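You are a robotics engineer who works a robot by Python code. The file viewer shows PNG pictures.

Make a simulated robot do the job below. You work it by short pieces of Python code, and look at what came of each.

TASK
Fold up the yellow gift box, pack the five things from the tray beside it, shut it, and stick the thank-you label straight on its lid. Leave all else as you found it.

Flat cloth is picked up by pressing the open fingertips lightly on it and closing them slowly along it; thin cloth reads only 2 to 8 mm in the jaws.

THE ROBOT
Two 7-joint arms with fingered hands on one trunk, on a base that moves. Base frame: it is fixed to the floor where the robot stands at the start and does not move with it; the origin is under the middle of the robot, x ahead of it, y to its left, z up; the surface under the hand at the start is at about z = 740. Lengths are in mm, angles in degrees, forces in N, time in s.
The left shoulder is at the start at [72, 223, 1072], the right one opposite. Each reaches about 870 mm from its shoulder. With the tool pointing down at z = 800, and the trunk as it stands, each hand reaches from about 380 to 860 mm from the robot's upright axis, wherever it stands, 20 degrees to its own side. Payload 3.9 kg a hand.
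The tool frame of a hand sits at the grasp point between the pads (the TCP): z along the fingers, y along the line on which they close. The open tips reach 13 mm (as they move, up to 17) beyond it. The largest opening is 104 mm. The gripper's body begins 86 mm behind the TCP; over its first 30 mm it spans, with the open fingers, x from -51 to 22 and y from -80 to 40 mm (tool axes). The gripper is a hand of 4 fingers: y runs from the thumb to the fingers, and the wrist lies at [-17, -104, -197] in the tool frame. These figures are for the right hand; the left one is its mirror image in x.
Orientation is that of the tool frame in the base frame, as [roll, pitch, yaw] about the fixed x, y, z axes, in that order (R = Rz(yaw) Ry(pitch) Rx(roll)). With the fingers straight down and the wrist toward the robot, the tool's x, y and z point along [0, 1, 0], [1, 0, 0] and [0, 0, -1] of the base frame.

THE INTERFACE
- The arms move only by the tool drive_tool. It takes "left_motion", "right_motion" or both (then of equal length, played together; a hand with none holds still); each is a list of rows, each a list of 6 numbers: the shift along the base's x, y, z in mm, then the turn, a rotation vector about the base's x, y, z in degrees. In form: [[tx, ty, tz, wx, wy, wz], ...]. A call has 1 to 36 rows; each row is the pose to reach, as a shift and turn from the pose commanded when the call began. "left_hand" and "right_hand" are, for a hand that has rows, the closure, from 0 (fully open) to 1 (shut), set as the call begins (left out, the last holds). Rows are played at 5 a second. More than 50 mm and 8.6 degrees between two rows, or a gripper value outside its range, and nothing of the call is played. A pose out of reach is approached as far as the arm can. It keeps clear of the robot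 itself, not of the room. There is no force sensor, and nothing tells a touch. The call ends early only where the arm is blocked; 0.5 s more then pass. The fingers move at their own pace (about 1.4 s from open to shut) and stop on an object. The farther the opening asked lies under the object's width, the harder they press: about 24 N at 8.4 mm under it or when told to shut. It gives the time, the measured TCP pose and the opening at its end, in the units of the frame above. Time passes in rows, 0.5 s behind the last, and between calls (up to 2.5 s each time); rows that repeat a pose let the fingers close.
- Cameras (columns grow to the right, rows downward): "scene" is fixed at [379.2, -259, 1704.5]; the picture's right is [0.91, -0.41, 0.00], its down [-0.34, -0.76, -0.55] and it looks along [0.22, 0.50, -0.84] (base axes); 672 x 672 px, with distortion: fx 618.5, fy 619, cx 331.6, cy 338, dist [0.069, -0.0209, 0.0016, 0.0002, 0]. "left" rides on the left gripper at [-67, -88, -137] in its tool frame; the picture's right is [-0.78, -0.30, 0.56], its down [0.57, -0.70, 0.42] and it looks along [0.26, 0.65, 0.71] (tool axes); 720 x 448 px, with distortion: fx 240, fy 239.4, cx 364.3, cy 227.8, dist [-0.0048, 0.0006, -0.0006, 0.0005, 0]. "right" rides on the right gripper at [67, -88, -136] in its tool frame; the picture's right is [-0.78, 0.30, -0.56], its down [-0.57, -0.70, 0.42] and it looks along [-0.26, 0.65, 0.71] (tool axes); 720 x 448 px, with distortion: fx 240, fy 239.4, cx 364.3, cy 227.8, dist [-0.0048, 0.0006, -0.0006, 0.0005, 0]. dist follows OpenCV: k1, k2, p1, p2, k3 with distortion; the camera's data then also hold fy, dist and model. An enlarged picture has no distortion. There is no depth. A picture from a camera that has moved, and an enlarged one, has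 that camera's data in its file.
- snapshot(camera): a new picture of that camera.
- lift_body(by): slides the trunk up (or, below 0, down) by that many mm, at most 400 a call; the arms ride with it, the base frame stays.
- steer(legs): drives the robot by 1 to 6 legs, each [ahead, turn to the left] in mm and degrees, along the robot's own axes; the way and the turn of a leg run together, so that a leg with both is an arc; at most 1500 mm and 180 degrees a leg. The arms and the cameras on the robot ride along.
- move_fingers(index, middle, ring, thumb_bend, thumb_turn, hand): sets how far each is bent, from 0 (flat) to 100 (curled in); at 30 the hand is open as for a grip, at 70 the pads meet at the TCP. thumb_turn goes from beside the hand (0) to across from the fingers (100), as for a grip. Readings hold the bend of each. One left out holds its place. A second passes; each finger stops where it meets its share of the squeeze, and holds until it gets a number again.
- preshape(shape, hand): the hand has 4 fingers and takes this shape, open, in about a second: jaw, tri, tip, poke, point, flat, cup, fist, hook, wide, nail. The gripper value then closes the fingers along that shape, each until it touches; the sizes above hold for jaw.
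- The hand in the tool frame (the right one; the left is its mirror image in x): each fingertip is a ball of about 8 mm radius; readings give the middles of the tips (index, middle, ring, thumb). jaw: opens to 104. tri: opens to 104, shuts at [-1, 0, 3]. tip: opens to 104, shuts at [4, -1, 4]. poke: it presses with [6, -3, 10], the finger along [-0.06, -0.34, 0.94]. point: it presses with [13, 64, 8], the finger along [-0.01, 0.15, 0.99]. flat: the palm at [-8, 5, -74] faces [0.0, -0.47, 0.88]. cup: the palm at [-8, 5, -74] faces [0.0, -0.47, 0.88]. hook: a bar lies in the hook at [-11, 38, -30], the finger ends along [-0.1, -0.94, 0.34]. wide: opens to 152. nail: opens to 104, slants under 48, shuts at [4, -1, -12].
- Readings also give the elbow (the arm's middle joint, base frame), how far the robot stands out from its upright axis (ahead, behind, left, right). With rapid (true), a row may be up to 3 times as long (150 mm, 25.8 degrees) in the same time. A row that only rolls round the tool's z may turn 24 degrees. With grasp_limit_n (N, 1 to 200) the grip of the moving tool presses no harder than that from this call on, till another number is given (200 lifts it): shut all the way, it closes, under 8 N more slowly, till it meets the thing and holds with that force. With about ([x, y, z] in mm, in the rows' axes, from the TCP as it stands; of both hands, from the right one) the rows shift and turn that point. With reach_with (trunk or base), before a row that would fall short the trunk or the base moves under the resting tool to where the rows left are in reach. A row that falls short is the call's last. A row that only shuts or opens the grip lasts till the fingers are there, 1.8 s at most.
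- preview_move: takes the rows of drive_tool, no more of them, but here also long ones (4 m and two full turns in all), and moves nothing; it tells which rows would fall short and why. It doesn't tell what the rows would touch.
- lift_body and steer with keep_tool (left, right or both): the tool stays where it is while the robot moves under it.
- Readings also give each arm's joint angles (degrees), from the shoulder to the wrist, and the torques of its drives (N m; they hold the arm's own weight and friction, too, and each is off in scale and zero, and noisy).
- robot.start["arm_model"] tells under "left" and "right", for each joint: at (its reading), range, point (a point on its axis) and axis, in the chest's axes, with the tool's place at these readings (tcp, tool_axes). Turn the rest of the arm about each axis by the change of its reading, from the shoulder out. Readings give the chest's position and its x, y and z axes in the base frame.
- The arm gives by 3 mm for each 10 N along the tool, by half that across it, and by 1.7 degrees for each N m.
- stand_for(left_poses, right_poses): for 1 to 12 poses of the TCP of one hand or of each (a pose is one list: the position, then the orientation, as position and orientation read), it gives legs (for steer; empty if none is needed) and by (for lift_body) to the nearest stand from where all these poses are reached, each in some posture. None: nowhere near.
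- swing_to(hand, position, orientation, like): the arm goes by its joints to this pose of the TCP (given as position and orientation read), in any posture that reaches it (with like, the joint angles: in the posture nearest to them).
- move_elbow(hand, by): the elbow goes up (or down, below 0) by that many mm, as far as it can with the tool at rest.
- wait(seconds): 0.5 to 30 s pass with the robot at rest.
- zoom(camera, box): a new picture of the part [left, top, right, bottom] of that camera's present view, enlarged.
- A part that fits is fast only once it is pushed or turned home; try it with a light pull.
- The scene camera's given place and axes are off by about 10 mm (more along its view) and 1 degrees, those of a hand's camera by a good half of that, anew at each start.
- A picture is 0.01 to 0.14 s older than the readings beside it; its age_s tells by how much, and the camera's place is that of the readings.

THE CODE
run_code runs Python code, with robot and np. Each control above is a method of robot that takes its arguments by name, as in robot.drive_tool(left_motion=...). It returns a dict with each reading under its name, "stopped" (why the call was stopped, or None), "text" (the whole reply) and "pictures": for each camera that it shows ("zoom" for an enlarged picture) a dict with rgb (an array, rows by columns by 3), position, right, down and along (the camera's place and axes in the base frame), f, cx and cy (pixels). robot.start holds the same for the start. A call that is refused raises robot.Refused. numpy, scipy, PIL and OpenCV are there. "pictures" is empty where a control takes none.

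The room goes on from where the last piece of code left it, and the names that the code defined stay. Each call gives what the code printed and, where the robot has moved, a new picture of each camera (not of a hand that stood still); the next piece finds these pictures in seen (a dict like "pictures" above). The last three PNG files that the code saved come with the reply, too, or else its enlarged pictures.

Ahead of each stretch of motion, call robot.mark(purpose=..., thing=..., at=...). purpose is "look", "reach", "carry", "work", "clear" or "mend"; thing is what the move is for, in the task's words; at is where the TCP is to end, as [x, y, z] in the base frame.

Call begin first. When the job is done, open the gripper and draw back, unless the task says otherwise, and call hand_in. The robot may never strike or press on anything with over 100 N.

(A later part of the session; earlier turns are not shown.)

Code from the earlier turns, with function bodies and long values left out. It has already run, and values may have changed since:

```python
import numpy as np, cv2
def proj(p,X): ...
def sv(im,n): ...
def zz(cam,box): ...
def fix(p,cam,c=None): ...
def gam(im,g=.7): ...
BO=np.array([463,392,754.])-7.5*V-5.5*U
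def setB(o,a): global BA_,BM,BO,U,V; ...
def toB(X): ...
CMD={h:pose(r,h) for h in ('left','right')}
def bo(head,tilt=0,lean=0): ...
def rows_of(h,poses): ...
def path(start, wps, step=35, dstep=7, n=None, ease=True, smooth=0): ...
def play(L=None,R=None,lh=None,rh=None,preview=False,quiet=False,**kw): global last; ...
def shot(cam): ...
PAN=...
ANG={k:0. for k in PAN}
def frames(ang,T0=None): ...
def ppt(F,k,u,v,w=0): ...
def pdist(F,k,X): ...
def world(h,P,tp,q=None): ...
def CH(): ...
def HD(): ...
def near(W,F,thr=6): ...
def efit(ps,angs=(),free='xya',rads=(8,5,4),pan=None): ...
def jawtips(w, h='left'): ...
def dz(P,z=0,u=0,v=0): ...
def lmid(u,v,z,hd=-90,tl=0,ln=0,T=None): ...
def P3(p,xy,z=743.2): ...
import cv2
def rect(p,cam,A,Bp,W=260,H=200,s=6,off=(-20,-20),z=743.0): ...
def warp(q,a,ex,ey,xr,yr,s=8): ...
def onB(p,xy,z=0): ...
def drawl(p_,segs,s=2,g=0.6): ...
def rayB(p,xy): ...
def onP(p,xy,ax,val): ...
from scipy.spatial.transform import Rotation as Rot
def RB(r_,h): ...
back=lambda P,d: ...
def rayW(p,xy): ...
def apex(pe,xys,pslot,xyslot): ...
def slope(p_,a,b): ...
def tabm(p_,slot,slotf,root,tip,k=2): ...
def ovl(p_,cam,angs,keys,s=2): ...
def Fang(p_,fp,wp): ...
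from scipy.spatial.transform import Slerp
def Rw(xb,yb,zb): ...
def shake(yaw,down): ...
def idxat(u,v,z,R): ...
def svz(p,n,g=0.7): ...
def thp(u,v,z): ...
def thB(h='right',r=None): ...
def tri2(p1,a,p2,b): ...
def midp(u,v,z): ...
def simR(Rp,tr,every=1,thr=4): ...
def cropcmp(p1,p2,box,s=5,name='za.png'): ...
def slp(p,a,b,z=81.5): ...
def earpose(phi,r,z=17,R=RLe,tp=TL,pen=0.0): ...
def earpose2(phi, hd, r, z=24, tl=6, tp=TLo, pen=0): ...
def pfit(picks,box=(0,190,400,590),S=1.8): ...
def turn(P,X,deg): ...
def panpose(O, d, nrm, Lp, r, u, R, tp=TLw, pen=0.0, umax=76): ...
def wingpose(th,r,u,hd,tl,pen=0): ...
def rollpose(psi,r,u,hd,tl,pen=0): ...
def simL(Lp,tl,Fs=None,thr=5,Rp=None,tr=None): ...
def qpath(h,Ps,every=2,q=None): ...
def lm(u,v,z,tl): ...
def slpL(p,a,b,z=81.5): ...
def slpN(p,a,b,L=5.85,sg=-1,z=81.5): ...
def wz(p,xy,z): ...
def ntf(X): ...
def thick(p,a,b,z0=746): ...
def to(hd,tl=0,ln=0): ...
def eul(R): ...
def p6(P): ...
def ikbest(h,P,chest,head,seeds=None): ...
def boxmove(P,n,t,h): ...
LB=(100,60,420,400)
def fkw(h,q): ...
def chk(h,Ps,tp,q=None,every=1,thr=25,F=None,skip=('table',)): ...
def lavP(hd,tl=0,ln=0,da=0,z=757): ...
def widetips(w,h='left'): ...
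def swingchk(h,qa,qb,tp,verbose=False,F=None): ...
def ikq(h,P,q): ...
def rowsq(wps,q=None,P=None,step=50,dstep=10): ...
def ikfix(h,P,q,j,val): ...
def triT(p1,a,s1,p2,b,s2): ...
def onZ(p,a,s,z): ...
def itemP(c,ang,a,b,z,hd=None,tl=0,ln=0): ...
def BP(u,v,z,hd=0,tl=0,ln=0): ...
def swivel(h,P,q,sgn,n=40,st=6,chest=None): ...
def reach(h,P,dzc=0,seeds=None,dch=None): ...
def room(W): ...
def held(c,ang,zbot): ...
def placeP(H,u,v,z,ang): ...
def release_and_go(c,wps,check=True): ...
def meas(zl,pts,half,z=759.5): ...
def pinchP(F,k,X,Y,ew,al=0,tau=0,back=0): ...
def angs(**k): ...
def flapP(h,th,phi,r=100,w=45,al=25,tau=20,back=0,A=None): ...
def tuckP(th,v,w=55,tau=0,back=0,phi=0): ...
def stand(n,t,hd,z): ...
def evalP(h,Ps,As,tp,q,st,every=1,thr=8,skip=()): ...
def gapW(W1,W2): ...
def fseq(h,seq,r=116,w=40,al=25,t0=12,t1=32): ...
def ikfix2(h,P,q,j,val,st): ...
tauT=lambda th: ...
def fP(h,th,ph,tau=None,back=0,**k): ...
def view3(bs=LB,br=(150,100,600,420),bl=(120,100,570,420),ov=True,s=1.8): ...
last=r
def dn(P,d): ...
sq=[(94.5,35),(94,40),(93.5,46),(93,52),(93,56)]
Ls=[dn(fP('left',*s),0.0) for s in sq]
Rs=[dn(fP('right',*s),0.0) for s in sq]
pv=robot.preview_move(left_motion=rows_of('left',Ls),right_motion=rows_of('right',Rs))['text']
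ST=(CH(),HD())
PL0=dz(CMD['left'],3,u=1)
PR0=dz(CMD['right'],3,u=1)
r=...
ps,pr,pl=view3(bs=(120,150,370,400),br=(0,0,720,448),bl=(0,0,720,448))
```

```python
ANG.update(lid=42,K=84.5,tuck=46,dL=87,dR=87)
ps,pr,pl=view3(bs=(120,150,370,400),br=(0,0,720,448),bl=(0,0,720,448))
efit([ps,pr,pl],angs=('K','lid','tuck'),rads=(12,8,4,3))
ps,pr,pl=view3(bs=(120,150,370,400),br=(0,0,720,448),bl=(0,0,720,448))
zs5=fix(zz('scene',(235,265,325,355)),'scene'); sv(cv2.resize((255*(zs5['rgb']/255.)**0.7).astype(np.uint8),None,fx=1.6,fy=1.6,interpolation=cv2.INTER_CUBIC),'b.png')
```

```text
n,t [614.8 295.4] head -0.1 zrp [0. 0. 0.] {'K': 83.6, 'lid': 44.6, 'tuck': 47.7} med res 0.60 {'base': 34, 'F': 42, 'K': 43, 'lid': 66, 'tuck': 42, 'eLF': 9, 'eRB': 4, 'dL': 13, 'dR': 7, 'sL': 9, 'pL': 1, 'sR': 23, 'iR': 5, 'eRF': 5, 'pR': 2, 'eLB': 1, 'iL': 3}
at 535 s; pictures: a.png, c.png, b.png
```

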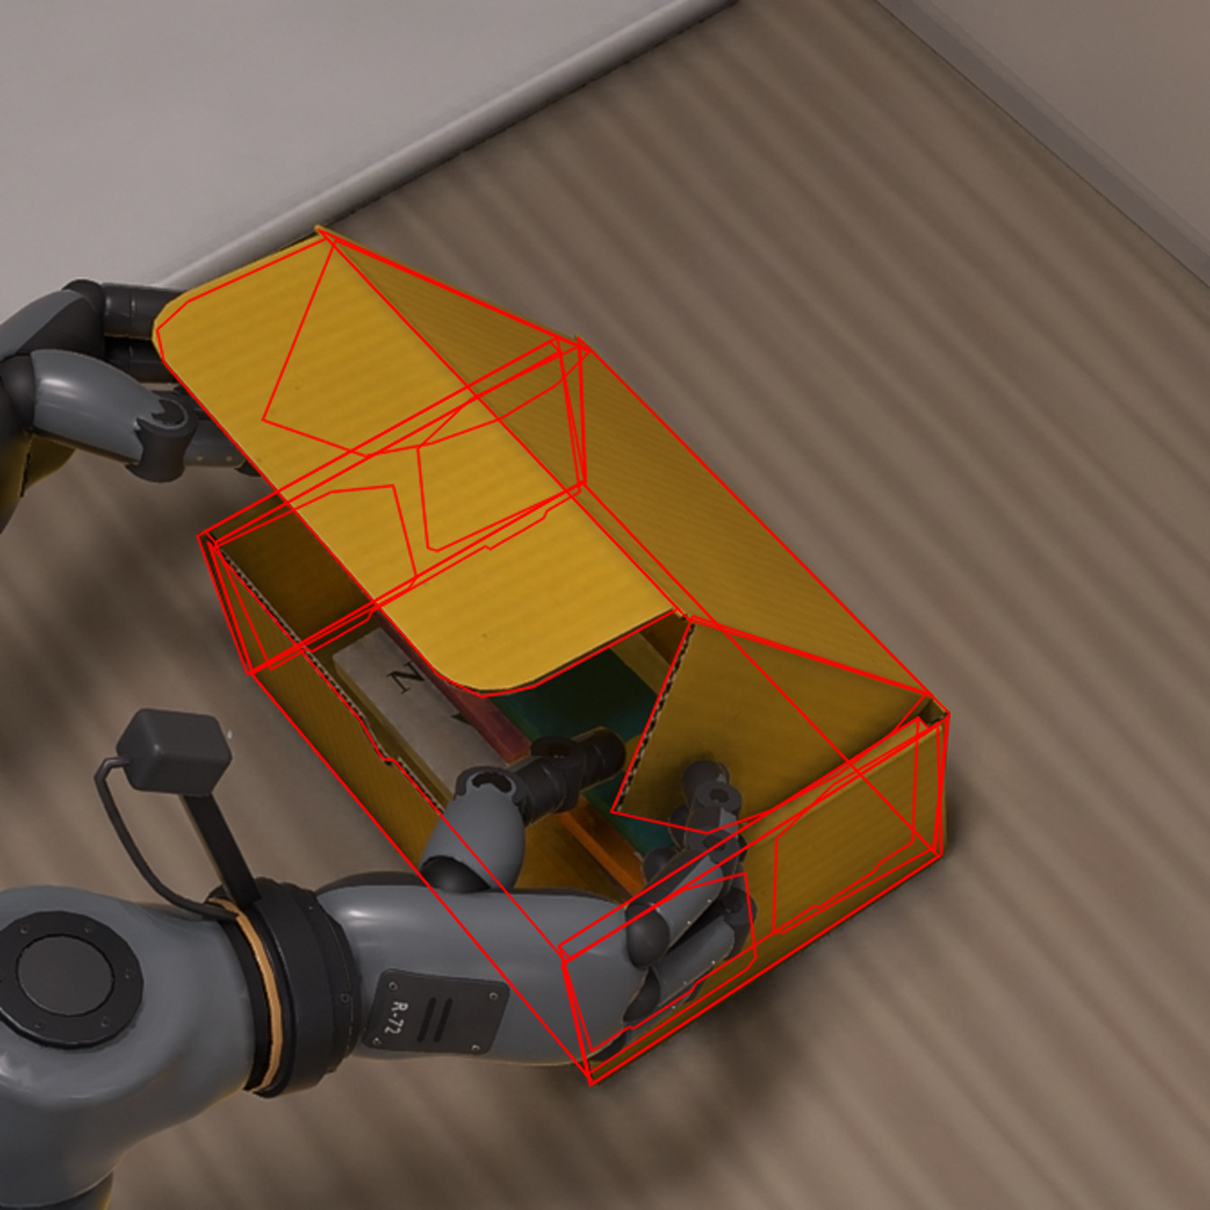

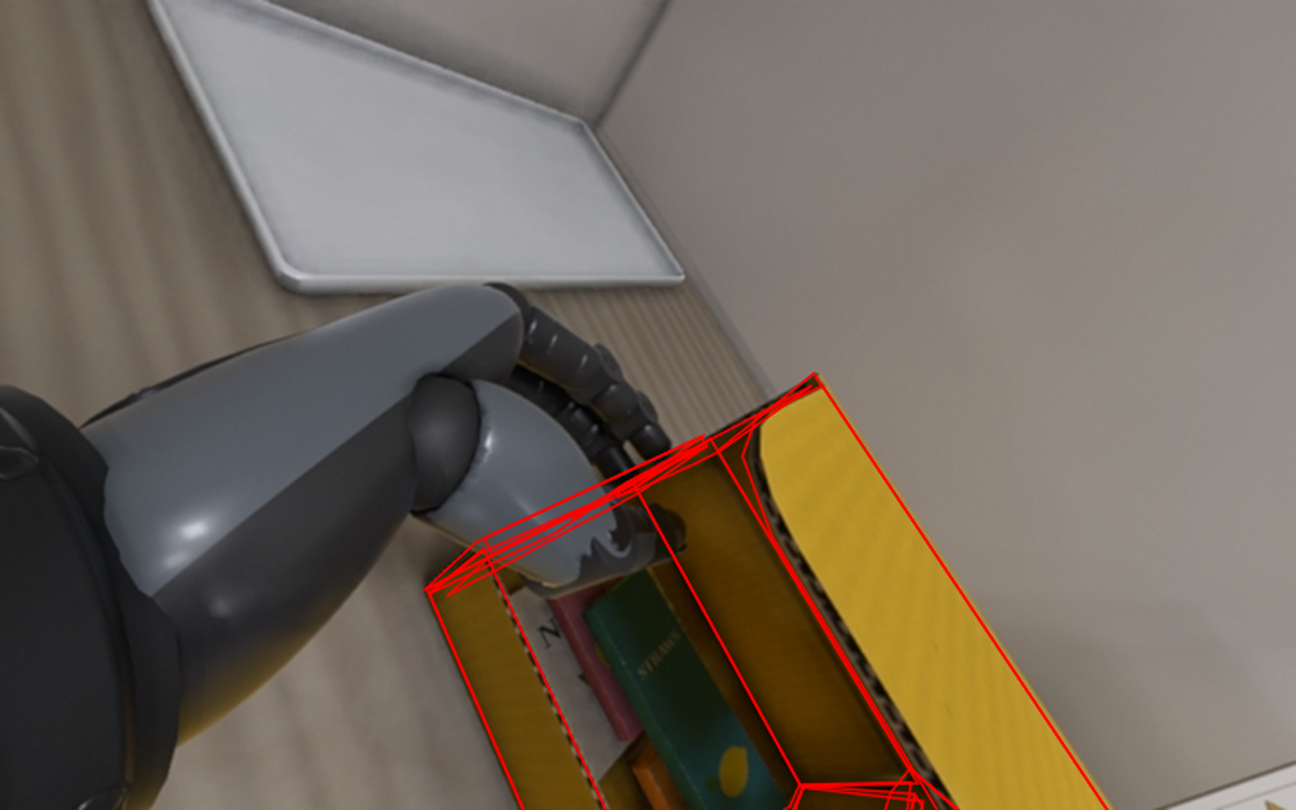

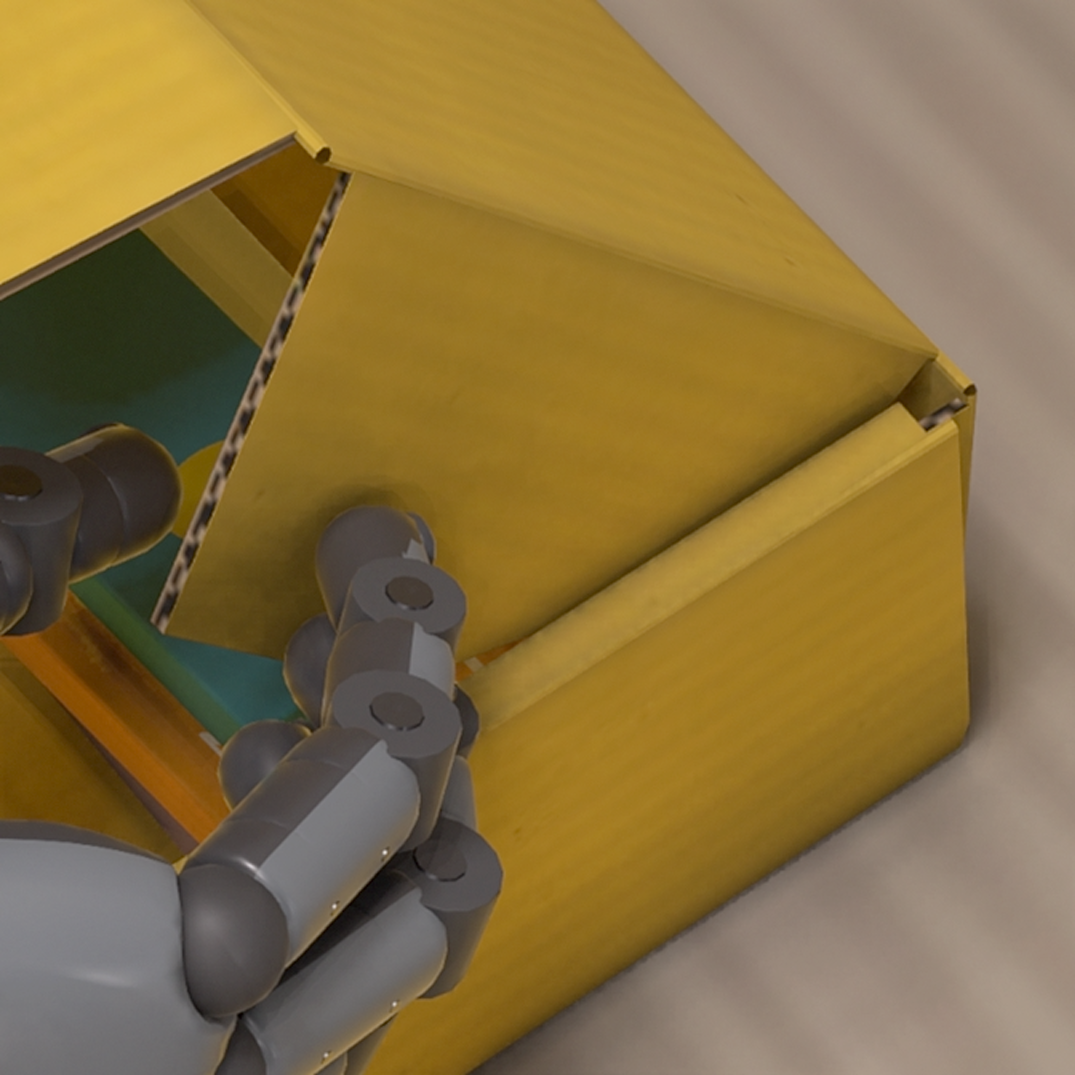

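```python
ST=(CH(),HD())
def lidgeo(eps,K=None):
    K=ANG['K'] if K is None else K
    Hn=np.array([79+81*np.cos(np.radians(K))+0.0,81*np.sin(np.radians(K))]); e=np.radians(eps)
    return Hn,Hn+154*np.array([-np.cos(e),np.sin(e)])
TR44=np.array([[9.5,30,4.2],[-11,30,4.2],[-32,30,0],[0,-30.5,3]])
def cgrip(eps,th,w=42,gap=0.0,v=0,tp=TR44,hd=0):
    # thumb on the tuck's outer face at w, fingers on the lid's outer face (+gap)
    F=frames(angs(lid=180-ANG['K']-eps,tuck=th))
    T=toB(F['tuck'][0]@np.array([314+w,0,-2.5-8])+F['tuck'][1])[[0,2]]
    D=np.linalg.norm((tp[1]-tp[3])[1:])
    def fpt(s): return toB(F['lid'][0]@np.array([314-s,0,-2.5-8-gap])+F['lid'][1])[[0,2]]
    from scipy.optimize import brentq
    s=brentq(lambda s:np.linalg.norm(fpt(s)-T)-D,-15,100); d=fpt(s)-T
    a0=np.degrees(np.arctan2(-(tp[1]-tp[3])[2],(tp[1]-tp[3])[1])); tl=np.degrees(np.arctan2(d[1],d[0]))-a0
    R=bo(hd,tl); return (BO+BM@np.array([T[0],v,T[1]])-R@tp[3],R),s,tl
cs=[(51.8,48),(50,58),(47,70),(43,82),(38,93),(33,100),(29,101),(24,100),(20,97)]
Rs=[]; Ac=[]
for e_,t_ in cs:
    P,s,tl=cgrip(e_,t_); Rs.append(P); Ac.append(angs(lid=180-ANG['K']-e_,tuck=t_)); tip=toB(ppt(frames(Ac[-1]),'tuck',389,0,-1))
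    print(e_,t_,np.round(toB(P[0])),round(s),round(tl),'tip',np.round(tip[[0,2]],1))
# way of the right hand
PR0=CMD['right']; PL0=CMD['left']
Rw=[dz(PR0,1,u=-6),dz(PR0,3,u=-20,v=-4),dz(PR0,7,u=-31,v=-18),dz(PR0,16,u=-36,v=-42)]
Rw+=path(Rw[-1],[(BP(-70,-170,215)[0],Slerp([0,1],Rot.from_matrix([PR0[1],Rs[0][1]]))(0.35).as_matrix()),dz(Rs[0],40,v=-90,u=-10),dz(Rs[0],22)],step=36,dstep=8,smooth=0.8)
oR=evalP('right',Rw+Rs,[angs()]*len(Rw)+Ac,TR44,last['right_joint angles'],ST,every=2,thr=8)
```

```text
51.8 48 [-18.  -0. 209.] 14 -16 tip [-82.  207.5]
50 58 [-23.  -0. 202.] 14 -7 tip [-85.4 189. ]
47 70 [-30.  -0. 192.] 15 4 tip [-86.5 164.7]
43 82 [-35.   0. 178.] 17 15 tip [-83.5 139.1]
38 93 [-39.   0. 162.] 21 24 tip [-77.2 114.4]
33 100 [-43.   0. 148.] 25 31 tip [-71.4  95.7]
29 101 [-46.   0. 138.] 26 35 tip [-70.8  84.1]
24 100 [-51.  -0. 127.] 25 40 tip [-71.8  70.6]
20 97 [-56.  -0. 118.] 23 43 tip [-74.6  60.3]
r 0 [-3, 17, -50, 102, -55, -58, 169] e0 [('sR/ringT', 5.6), ('pR/ringT', 5.6)]
r 2 [-8, 21, -50, 107, -56, -58, 169] e0 []
r 4 [-9, 26, -48, 114, -51, -57, 163] e0 []
r 6 [-4, 35, -48, 125, -33, -62, 143] e0 []
r 8 [4, 44, -45, 134, -12, -70, 126] e0 []
r 10 [15, 47, -45, 135, 6, -77, 112] e0 []
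r 12 [28, 45, -46, 131, 21, -85, 99] e0 []
r 14 [40, 41, -48, 124, 34, -92, 87] e0 []
r 16 [51, 36, -51, 114, 43, -98, 75] e0 []
r 18 [58, 27, -56, 103, 44, -99, 73] e0 []
r 20 [61, 20, -59, 96, 43, -97, 75] e0 []
r 22 [57, 22, -65, 101, 32, -92, 80] e0 [('tuck/thT', 0.7), ('lid/idxT', 0.8), ('lid/midT', 0.8), ('lid/ringT', 3.9)]
r 24 [53, 25, -79, 107, 3, -88, 93] e0 [('tuck/thT', 0.7), ('lid/idxT', 0.8), ('lid/midT', 0.8), ('lid/ringT', 3.0)]
r 26 [50, 24, -90, 102, -18, -88, 105] e0 [('tuck/thT', 0.7), ('lid/idxT', 0.8), ('lid/midT', 0.8), ('lid/ringT', 2.7)]
r 28 [49, 22, -97, 95, -29, -90, 112] e0 [('tuck/thT', 0.7), ('lid/idxT', 0.8), ('lid/midT', 0.8), ('lid/ringT', 2.7)]
r 29 [48, 21, -99, 92, -33, -91, 115] e0 [('tuck/thT', 0.7), ('lid/idxT', 0.8), ('lid/midT', 0.8), ('lid/ringT', 2.7)]
at 535 s; pictures: none, as the robot has not moved
```

```python
def cg2(eps,th,w=42,tmin=10,v=0,tp=TR44,gap=0):
    P,s,tl=cgrip(eps,th,w,gap,v,tp); T=P[0]+P[1]@tp[3]; R=bo(0,max(tl,tmin)); return (T-R@tp[3],R)
Rs=[cg2(e_,t_,tmin=10+0.04*(t_-48)) for e_,t_ in cs]
TL90=np.array([[-11.5,53,3.5],[11,54,3.5],[34.5,54,-0.5],[0,-54,1.5]])
def stopP(hd,ln,v=20,z=62,tl=0,gap=0.5,tp=TL90):
    R=bo(hd,tl,ln); F=frames(ANG); u=130
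    for _ in range(4):
        P=(BO+BM@np.array([u,v,z],float),R); X,r_,N=world('left',P,tp); d=np.minimum(pdist(F,'K',X)[0],pdist(F,'lid',X)[0])-r_; u-=d.min()-gap
    P=(BO+BM@np.array([u,v,z],float),R); return P
for hd,ln in ((-84,0),(-84,8),(-84,-8)):
    P=stopP(hd,ln); q,e=ikbest('left',P,*ST,seeds=[[40,30,-10,60,70,-70,-50]])
    W=world('left',P,TL90,q); print(hd,ln,np.round(toB(P[0])),np.round(q).astype(int).tolist(),round(e,1),sorted(near(W,frames(ANG),25).items(),key=lambda x:x[1])[:7])
```

```text
-84 0 [107.  20.  62.] [55, 14, -24, 38, 69, -73, -74] 0.0 [('K/thM', 0.5), ('lid/thM', 0.7), ('K/idxM', 1.3), ('K/thT', 1.5), ('lid/idxM', 1.6), ('lid/thT', 1.7), ('K/idxT', 2.1)]
-84 8 [122.  20.  62.] [50, 15, -25, 47, 66, -68, -74] 0.0 [('lid/cam', 0.5), ('dL/cam', 2.2), ('tuck/cam', 9.8), ('K/thM', 13.5), ('lid/thM', 13.7), ('K/idxM', 14.0), ('lid/idxM', 14.1)]
-84 -8 [104.  20.  62.] [66, 14, -41, 21, 91, -73, -77] 12.5 [('K/thM', 0.5), ('lid/thM', 0.7), ('K/idxM', 1.2), ('K/idxT', 1.2), ('K/thT', 1.5), ('lid/idxM', 1.6), ('lid/thT', 1.7)]
at 535 s; pictures: none, as the robot has not moved
```

```python
PS=stopP(-84,0,v=35,z=62,gap=1.0); print(toB(PS[0]))
Lw=[dz(PL0,1,u=-6),dz(PL0,3,u=-20,v=4),dz(PL0,7,u=-31,v=18),dz(PL0,16,u=-36,v=42)]
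Lw+=path(Lw[-1],[(BP(-45,200,180)[0],Slerp([0,1],Rot.from_matrix([PL0[1],bo(15,5)]))(0.5).as_matrix()),BP(25,215,180,12,3),BP(120,130,150,-50),dz(PS,50,u=10),dz(PS,8,u=5)],step=45,dstep=8.4,smooth=0.8)
Rs=[cg2(e_,t_,tmin=10+0.04*(t_-48),v=5) for e_,t_ in cs]
Rw=[dz(PR0,1,u=-6),dz(PR0,3,u=-20,v=-4),dz(PR0,7,u=-31,v=-18),dz(PR0,16,u=-36,v=-42)]
Rw+=path(Rw[-1],[(BP(-70,-175,205)[0],Slerp([0,1],Rot.from_matrix([PR0[1],Rs[0][1]]))(0.35).as_matrix()),dz(Rs[0],36,v=-110,u=-15),dz(Rs[0],18)],n=len(Lw)-4,step=36,dstep=8,smooth=0.8)
print(len(Lw),len(Rw))
tpl=[jawtips(18)]*4+[TL90]*40
oL=evalP('left',Lw[:4],[angs()]*40,jawtips(18),last['left_joint angles'],ST,every=1,thr=8)
oL+=evalP('left',Lw[4:]+[PS],[angs()]*40,TL90,oL[-1][0],ST,every=2,thr=15)
oR=evalP('right',Rw+Rs,[angs()]*len(Rw)+Ac,TR44,last['right_joint angles'],ST,every=3,thr=12)
print([gapW(oL[min(i,len(oL)-1)][1],oR[i][1])[0] for i in range(len(oR))])
print(robot.preview_move(left_motion=rows_of('left',Lw),right_motion=rows_of('right',Rw))['text'][:150])
```

```text
[107.21  35.    62.  ]
29 29
l 0 [-21, 17, -25, 111, -47, -34, 151] e0 [('dL/midT', -2.3), ('dL/idxT', -0.5), ('pL/ringT', 4.0), ('sL/ringT', 5.1)]
l 1 [-24, 17, -25, 113, -47, -34, 151] e0 [('dL/idxT', 3.0), ('dL/midT', 5.3), ('pL/ringT', 6.2), ('sL/ringT', 7.1)]
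l 2 [-26, 19, -24, 116, -46, -33, 151] e0 []
l 3 [-28, 23, -22, 118, -42, -32, 151] e0 []
l 0 [-26, 27, -22, 120, -38, -34, 148] e0 []
l 2 [-21, 43, -23, 124, -23, -42, 137] e0 []
l 4 [-15, 59, -24, 128, -8, -48, 125] e0 []
l 6 [-5, 70, -27, 128, 6, -51, 112] e0 []
l 8 [9, 73, -35, 124, 19, -56, 95] e0 []
l 10 [23, 71, -43, 118, 28, -61, 76] e0 []
l 12 [30, 69, -47, 112, 35, -56, 58] e0 []
l 14 [37, 66, -50, 104, 48, -48, 36] e0 []
l 16 [44, 61, -53, 94, 67, -46, 8] e0 []
l 18 [50, 51, -51, 79, 83, -51, -21] e0 []
l 20 [55, 42, -50, 67, 91, -58, -44] e0 []
l 22 [60, 29, -50, 49, 96, -67, -66] e0 []
l 24 [61, 23, -50, 37, 97, -66, -74] e0 [('K/idxM', 7.2), ('K/idxT', 7.2), ('lid/idxM', 7.3), ('lid/idxT', 7.3)]
l 25 [60, 23, -50, 39, 96, -65, -74] e0 [('K/thM', 1.0), ('lid/thM', 1.2), ('K/idxM', 1.9), ('K/thT', 2.0)]
r 0 [-3, 17, -50, 102, -55, -58, 169] e0 [('sR/ringT', 5.6), ('pR/ringT', 5.6), ('dR/midT', 10.3)]
r 3 [-10, 25, -48, 112, -54, -57, 168] e0 []
r 6 [-7, 30, -48, 119, -46, -59, 153] e0 []
r 9 [-3, 38, -48, 128, -33, -64, 135] e0 []
r 12 [6, 43, -49, 132, -21, -71, 119] e0 []
r 15 [16, 43, -51, 132, -11, -78, 105] e0 []
r 18 [27, 42, -54, 131, -1, -85, 92] e0 []
r 21 [38, 40, -56, 127, 8, -91, 80] e0 []
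r 24 [46, 32, -60, 119, 11, -95, 76] e0 []
r 27 [51, 22, -64, 108, 9, -95, 79] e0 []
r 30 [50, 21, -68, 106, 6, -92, 82] e0 [('tuck/thT', 0.7)]
r 33 [45, 22, -80, 103, -15, -87, 94] e0 [('tuck/thT', 0.7), ('lid/idxT', 0.8), ('lid/midT', 0.8), ('lid/ringT', 2.8)]
r 36 [43, 21, -91, 94, -35, -87, 108] e0 [('tuck/thT', 0.7), ('lid/idxT', 0.8), ('lid/midT', 0.8), ('lid/ringT', 2.7)]
r 37 [42, 20, -94, 90, -39, -88, 111] e0 [('tuck/thT', 0.7), ('lid/idxT', 0.8), ('lid/midT', 0.8), ('lid/ringT', 2.7)]
[112, 121, 148, 194, 204, 224, 242, 258, 275, 276, 272, 263, 252, 240, 229, 219, 214, 210, 209, 207, 204, 206, 208, 187, 152, 120, 86, 52, 35, 37, 37, 40, 50, 76, 88, 92, 99, 106]
every row is in reach
left fingertips at the last pose, as now bent (base frame): [[624.0, 479.0, 809.0], [642.0, 486.0, 809.0], [660.0, 495.0, 813.0]
at 535 s; pictures: scene
```

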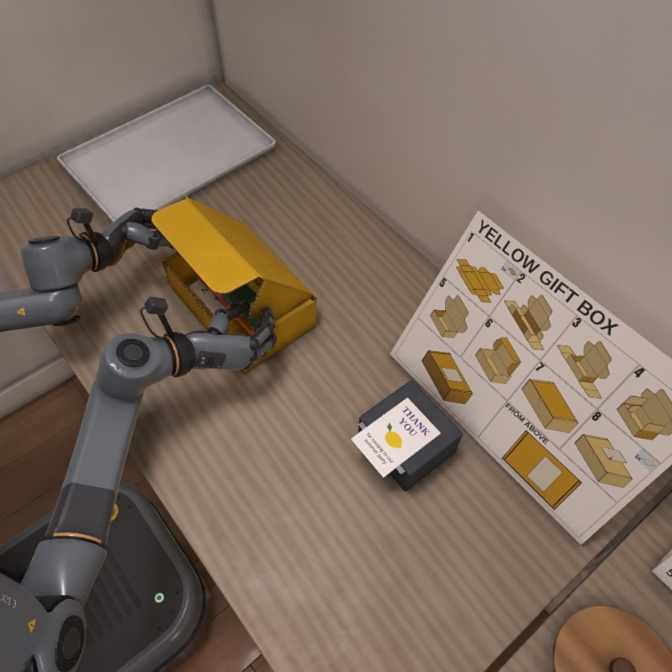

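```python
r=play(L=Lw[:4],R=Rw[:4],quiet=True); print(r['left_width'],r['right_width'])
robot.mark(purpose='reach',thing='tuck flap and lid, left hand behind the gift box',at=[round(float(x),1) for x in Rs[0][0]])
r=play(L=Lw[4:],R=Rw[4:],lh=0.41,rh=0.56); print(r['left_fingertips'],r['right_fingertips'])
ps,pr,pl=view3(bs=(120,150,370,400),br=(0,0,720,448),bl=(0,0,720,448))
```

```text
16.1 19.1
t=541.9 stopped=None base=[-7.0, 227.2, 14.3] chest=[-5.3, 224.7, 1226.4]
 left B[114.73  34.59  69.3 ] w=89.9 bend=[36.0, 36.0, 36.0, 34.0, 98.0] q=[62, 22, -51, 34, 98, -66, -76] elbow=[272.5, 558.5, 1127.6]
 right B[-16.83   6.08 242.9 ] w=45.6 bend=[52.0, 52.0, 52.0, 52.0, 100.0] q=[45, 14, -59, 104, 2, -96, 72] elbow=[343.0, 65.8, 1037.5]
   left err [ 2.51 -0.41 -0.7 ] [ 0.2   0.02 -0.14] tips [[108.1, -18.4, 65.5], [130.5, -15.9, 65.5], [153.7, -14.5, 69.2], [109.9, 87.9, 66.4]]
   right err [2.1  1.08 1.87] [-0.1   0.   -0.34] tips [[14.1, 16.3, 243.6], [14.2, -5.1, 244.4], [14.2, -25.8, 247.3], [-47.5, 6.4, 234.9]]
[[-12.0, 52.0, 3.6], [10.5, 51.8, 3.6], [33.8, 52.8, -0.1], [0.6, -53.5, 3.1]] [[10.4, 30.5, 4.6], [-11.0, 30.9, 3.9], [-31.7, 31.5, 1.1], [0.1, -31.6, 2.6]]
at 542 s; pictures: scene, right, left, a.png, b.png, c.png
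```

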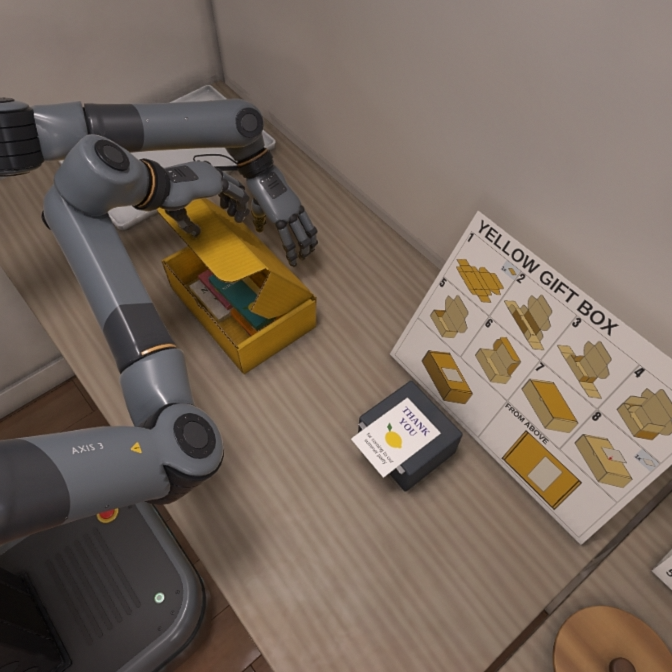

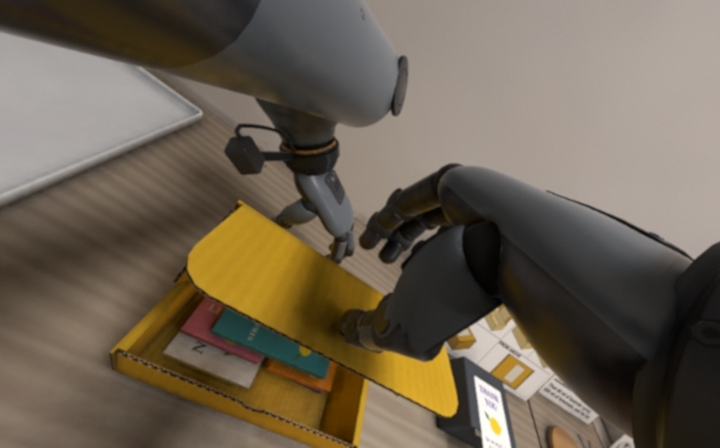

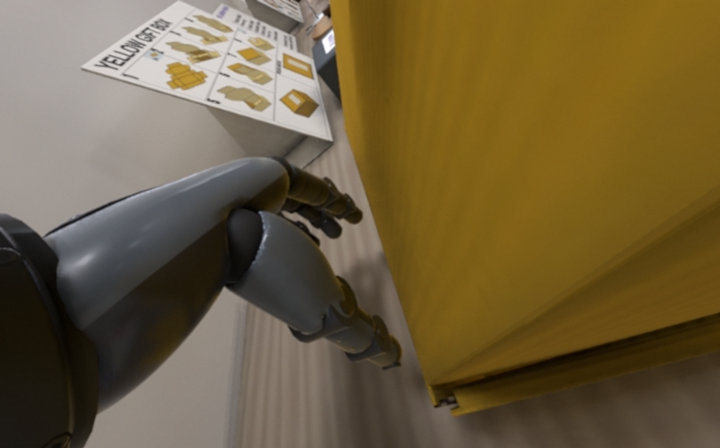

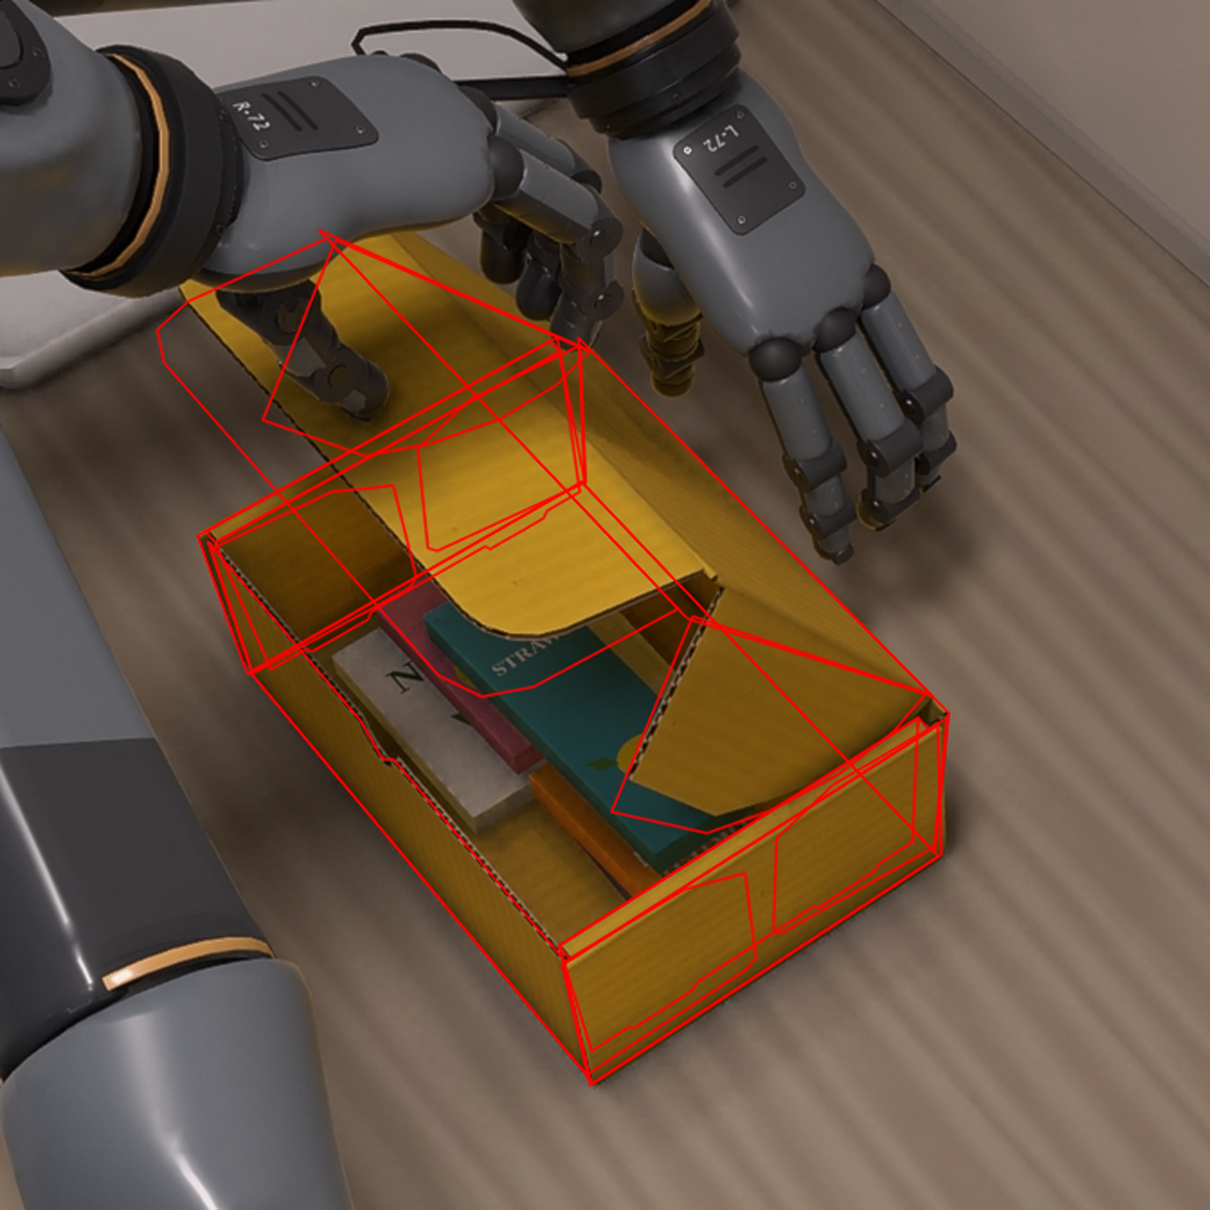

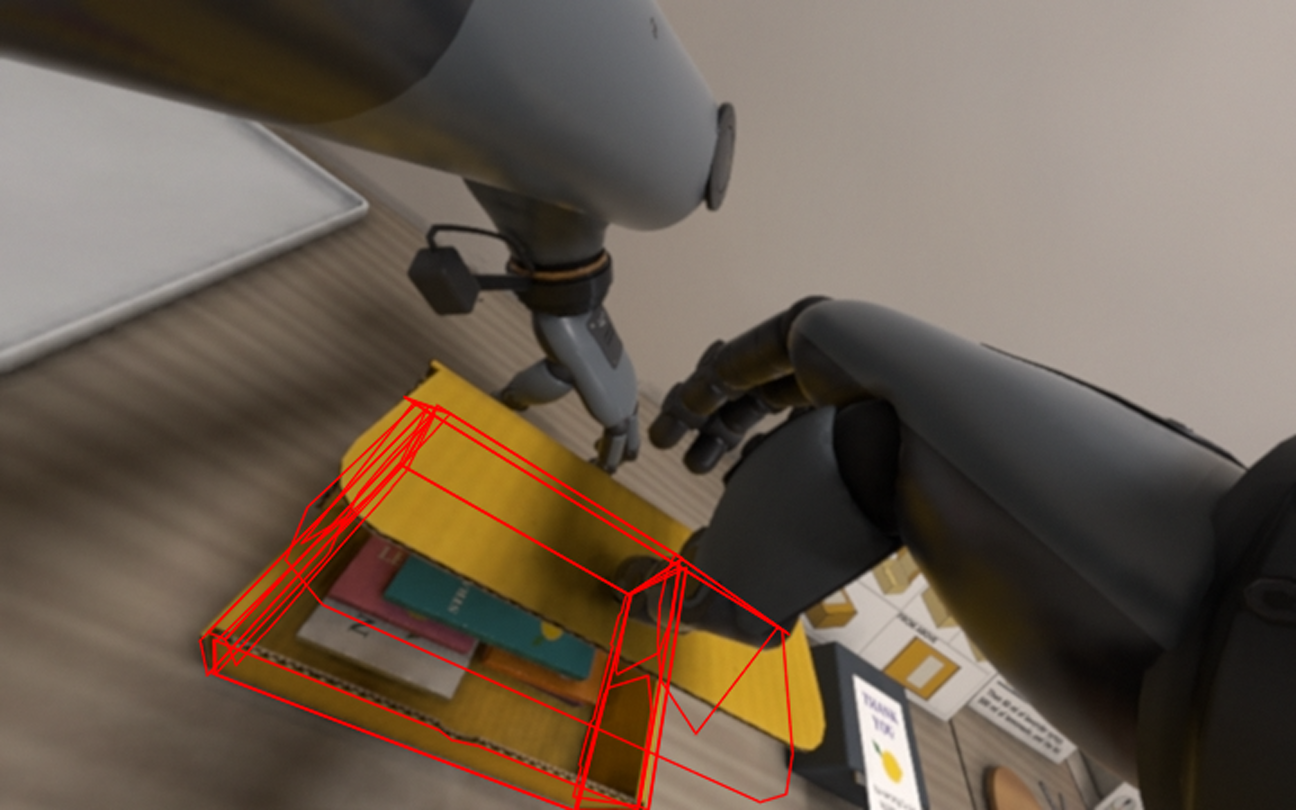

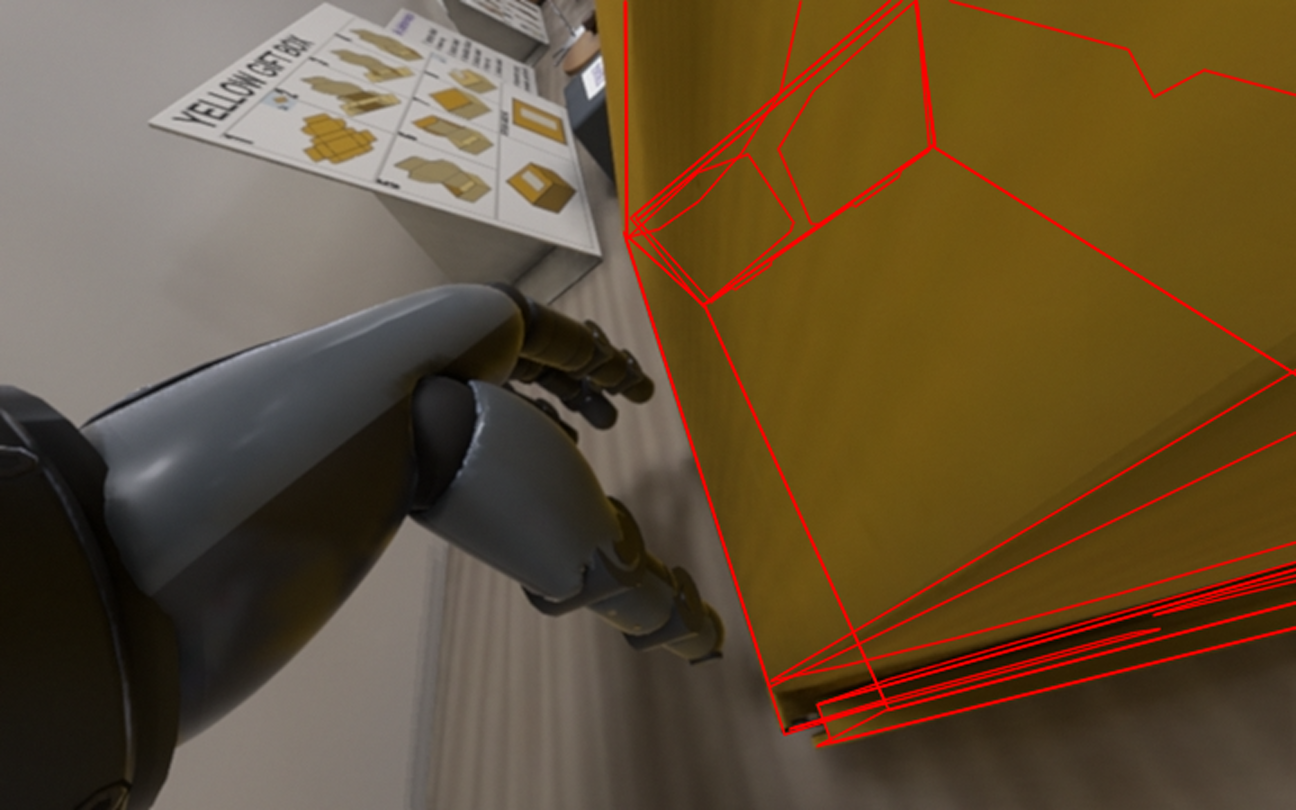

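```python
ANG['lid']=37
ps,pr,pl=view3()
efit([ps,pr,pl],angs=('K','lid','tuck'))
ps,pr,pl=view3()
print(PAN)
```

```text
n,t [616.1 295.4] head -0.1 zrp [0. 0. 0.] {'K': 85.0, 'lid': 36.8, 'tuck': 48.2} med res 0.35 {'base': 36, 'F': 32, 'K': 38, 'lid': 49, 'tuck': 38, 'eLF': 4, 'eRF': 5, 'eRB': 7, 'dL': 14, 'dR': 10, 'sL': 19, 'pL': 10, 'iL': 3, 'sR': 20, 'pR': 6, 'iR': 3}
{'base': (None, None, None, [(-79, -120), (79, -120), (79, 120), (-79, 120)]), 'F': ('base', (-79, 0), (-1, 0), [(-79, -117.7), (-160, -117.7), (-160, -11), (-149, 0), (-160, 11), (-160, 117.7), (-79, 117.7)]), 'K': ('base', (79, 0), (1, 0), [(79, -117.7), (160, -117.7), (160, 117.7), (79, 117.7)]), 'lid': ('K', (160, 0), (1, 0), [(160, -108), (314, -110), (314, 110), (160, 108)]), 'tuck': ('lid', (314, 0), (1, 0), [(314, -105), (368, -105), (383, -99), (389, -84), (389, 84), (383, 99), (368, 105), (314, 105)]), 'eLF': ('F', (0, 117), (0, 1), [(-81.5, 117), (-156.5, 117), (-154.3, 167.6), (-141.5, 192.2), (-86.5, 192.2), (-82.5, 188)]), 'eRF': ('F', (0, -117), (0, -1), [(-81.5, -117), (-156.5, -117), (-154.3, -167.6), (-141.5, -192.2), (-86.5, -192.2), (-82.5, -188)]), 'eLB': ('K', (0, 117), (0, 1), [(81.5, 117), (156.5, 117), (154.3, 167.6), (141.5, 192.2), (86.5, 192.2), (82.5, 188)]), 'eRB': ('K', (0, -117), (0, -1), [(81.5, -117), (156.5, -117), (154.3, -167.6), (141.5, -192.2), (86.5, -192.2), (82.5, -188)]), 'dL': ('lid', (0, 107), (0, 1), [(163, 107), (166, 125), (180, 147), (203, 167), (228.3, 181.2), (283.3, 181.2), (308, 107)]), 'dR': ('lid', (0, -107), (0, -1), [(163, -107), (166, -125), (180, -147), (203, -167), (228.3, -181.2), (283.3, -181.2), (308, -107)]), 'sL': ('base', (0, 120), (0, 1), [(-80.4, 120), (80.4, 120), (80.4, 203), (-80.4, 203)]), 'pL': ('sL', (0, 203), (0, 1), [(-77, 203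), (77, 203), (77, 210), (-77, 210)]), 'iL': ('pL', (0, 210), (0, 1), [(-77, 210), (77, 210), (73.2, 287.5), (57, 287.5), (55, 290.5), (29, 290.5), (27, 287.5), (-27, 287.5), (-29, 290.5), (-55, 290.5), (-57, 287.5), (-73.2, 287.5)]), 'sR': ('base', (0, -120), (0, -1), [(-80.4, -120), (80.4, -120), (80.4, -203), (-80.4, -203)]), 'pR': ('sR', (0, -203), (0, -1), [(-77, -203), (77, -203), (77, -210), (-77, -210)]), 'iR': ('pR', (0, -210), (0, -1), [(-77, -210), (77, -210), (73.2, -287.5), (57, -287.5), (55, -290.5), (29, -290.5), (27, -287.5), (-27, -287.5), (-29, -290.5), (-55, -290.5), (-57, -287.5), (-73.2, -287.5)])}
at 542 s; pictures: a.png, b.png, c.png
```

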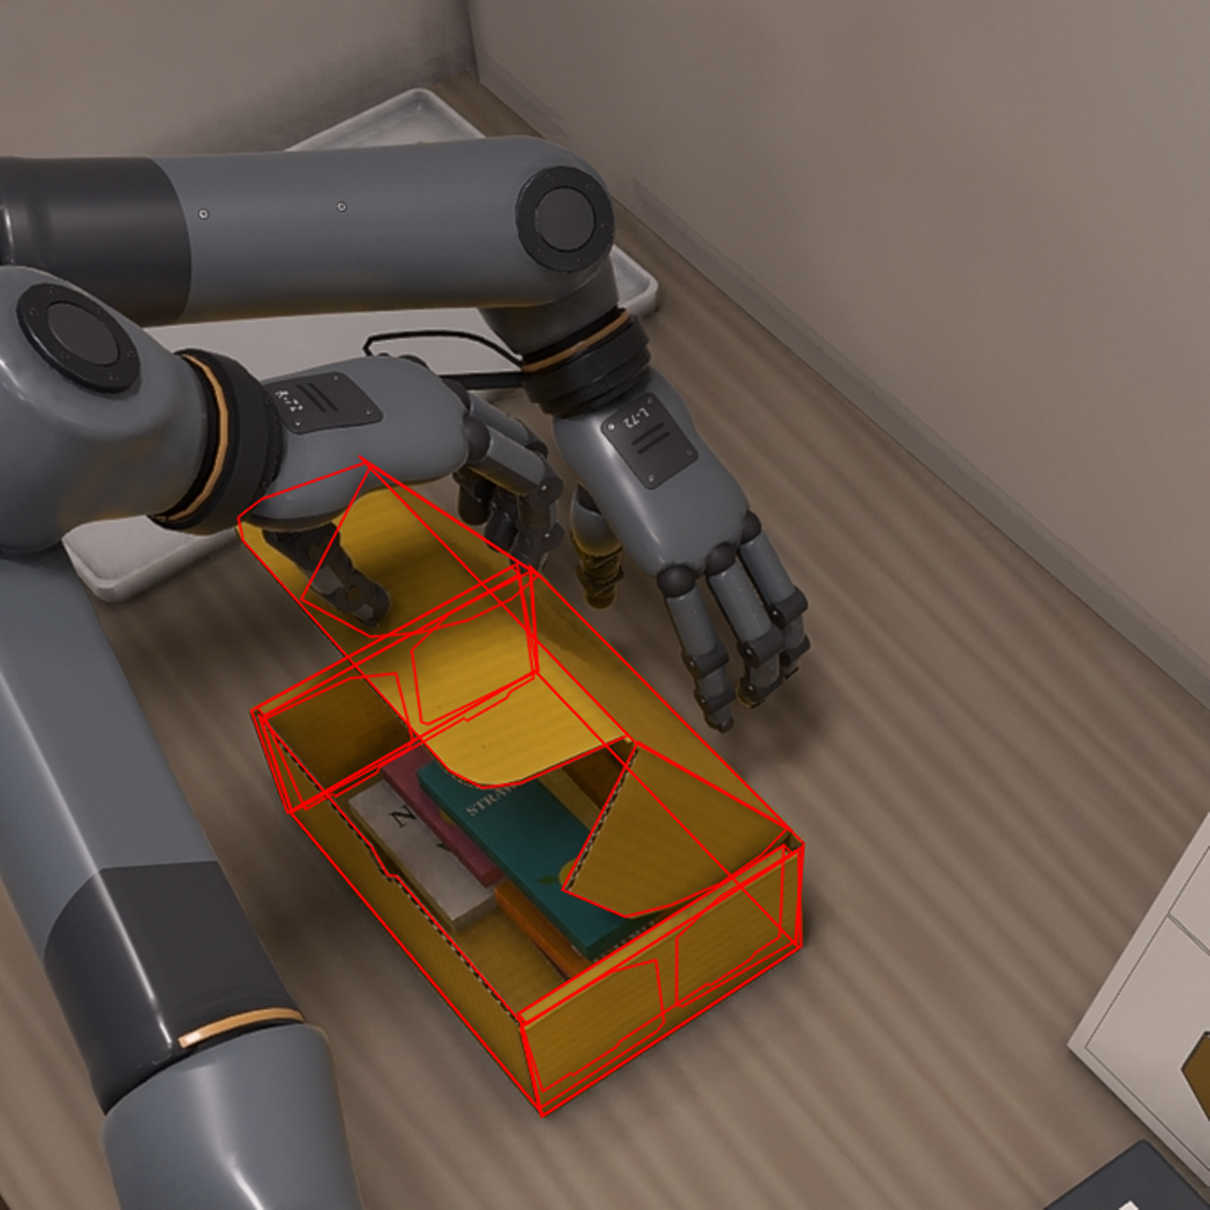

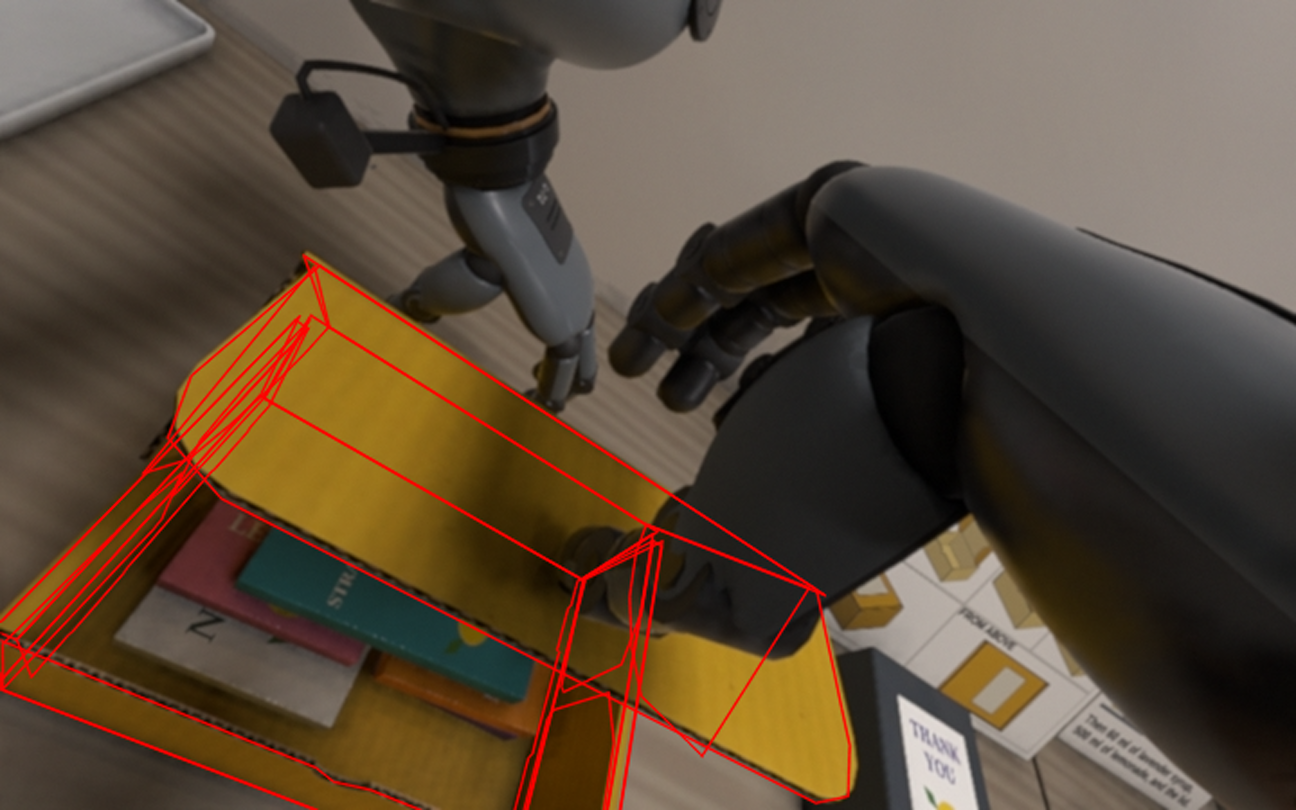

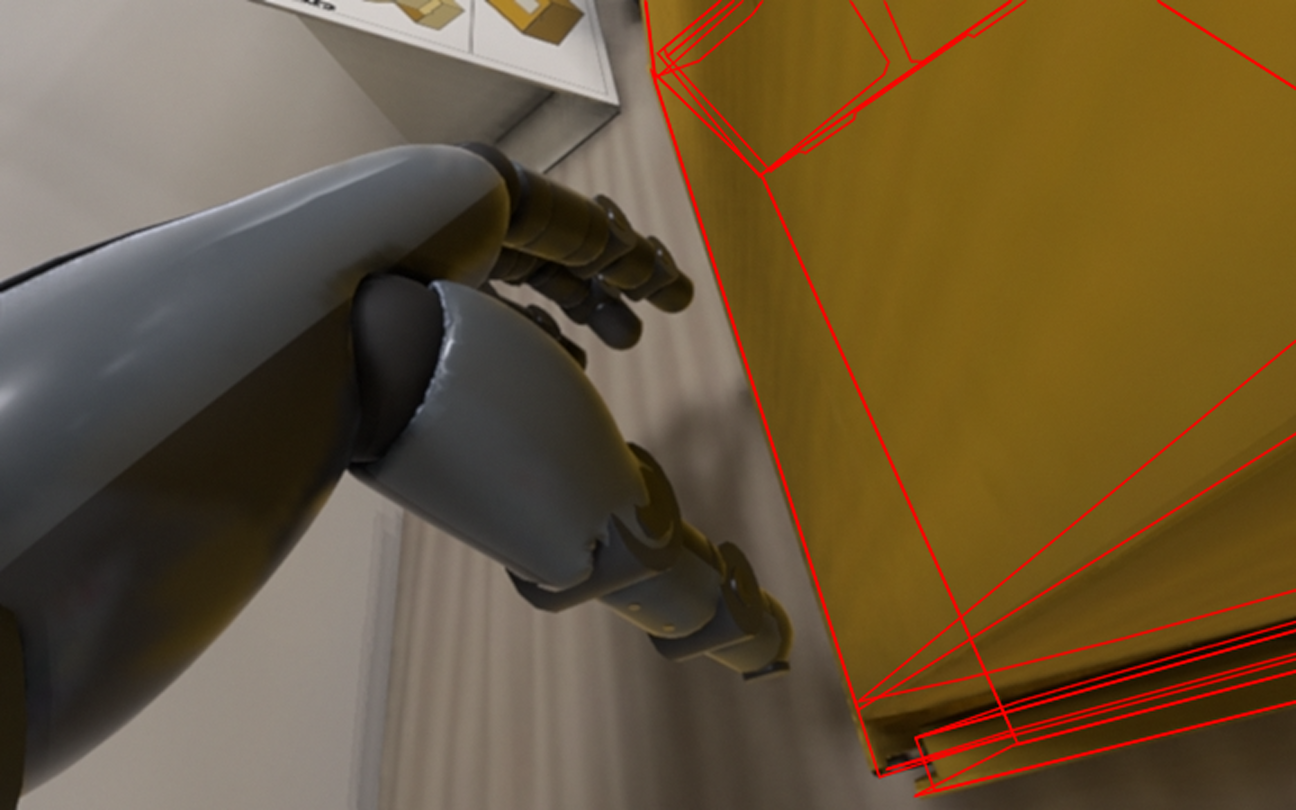

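```python
p1=fix(zz('left',(400,200,720,448)),'left')
sv(cv2.resize(gam(p1['rgb'],0.6),None,fx=1.8,fy=1.8,interpolation=cv2.INTER_CUBIC),'a.png')
F=frames(ANG); c=proj(fix(shot('scene'),'scene'),ppt(F,'dR',180,-147))[0] if False else None
p2=fix(zz('scene',(LB[0]+(LB[2]-LB[0])*0.42,LB[1]+(LB[3]-LB[1])*0.58,LB[0]+(LB[2]-LB[0])*0.72,LB[1]+(LB[3]-LB[1])*0.88)),'scene')
sv(cv2.resize(gam(p2['rgb'],0.7),None,fx=1.5,fy=1.5,interpolation=cv2.INTER_CUBIC),'b.png')
p3=fix(zz('right',(160,160,320,320)),'right')
sv(cv2.resize(gam(p3['rgb'],0.6),None,fx=2,fy=2,interpolation=cv2.INTER_CUBIC),'c.png')
print(LB)
```

```text
(100, 60, 420, 400)
at 542 s; pictures: a.png, b.png, c.png
```

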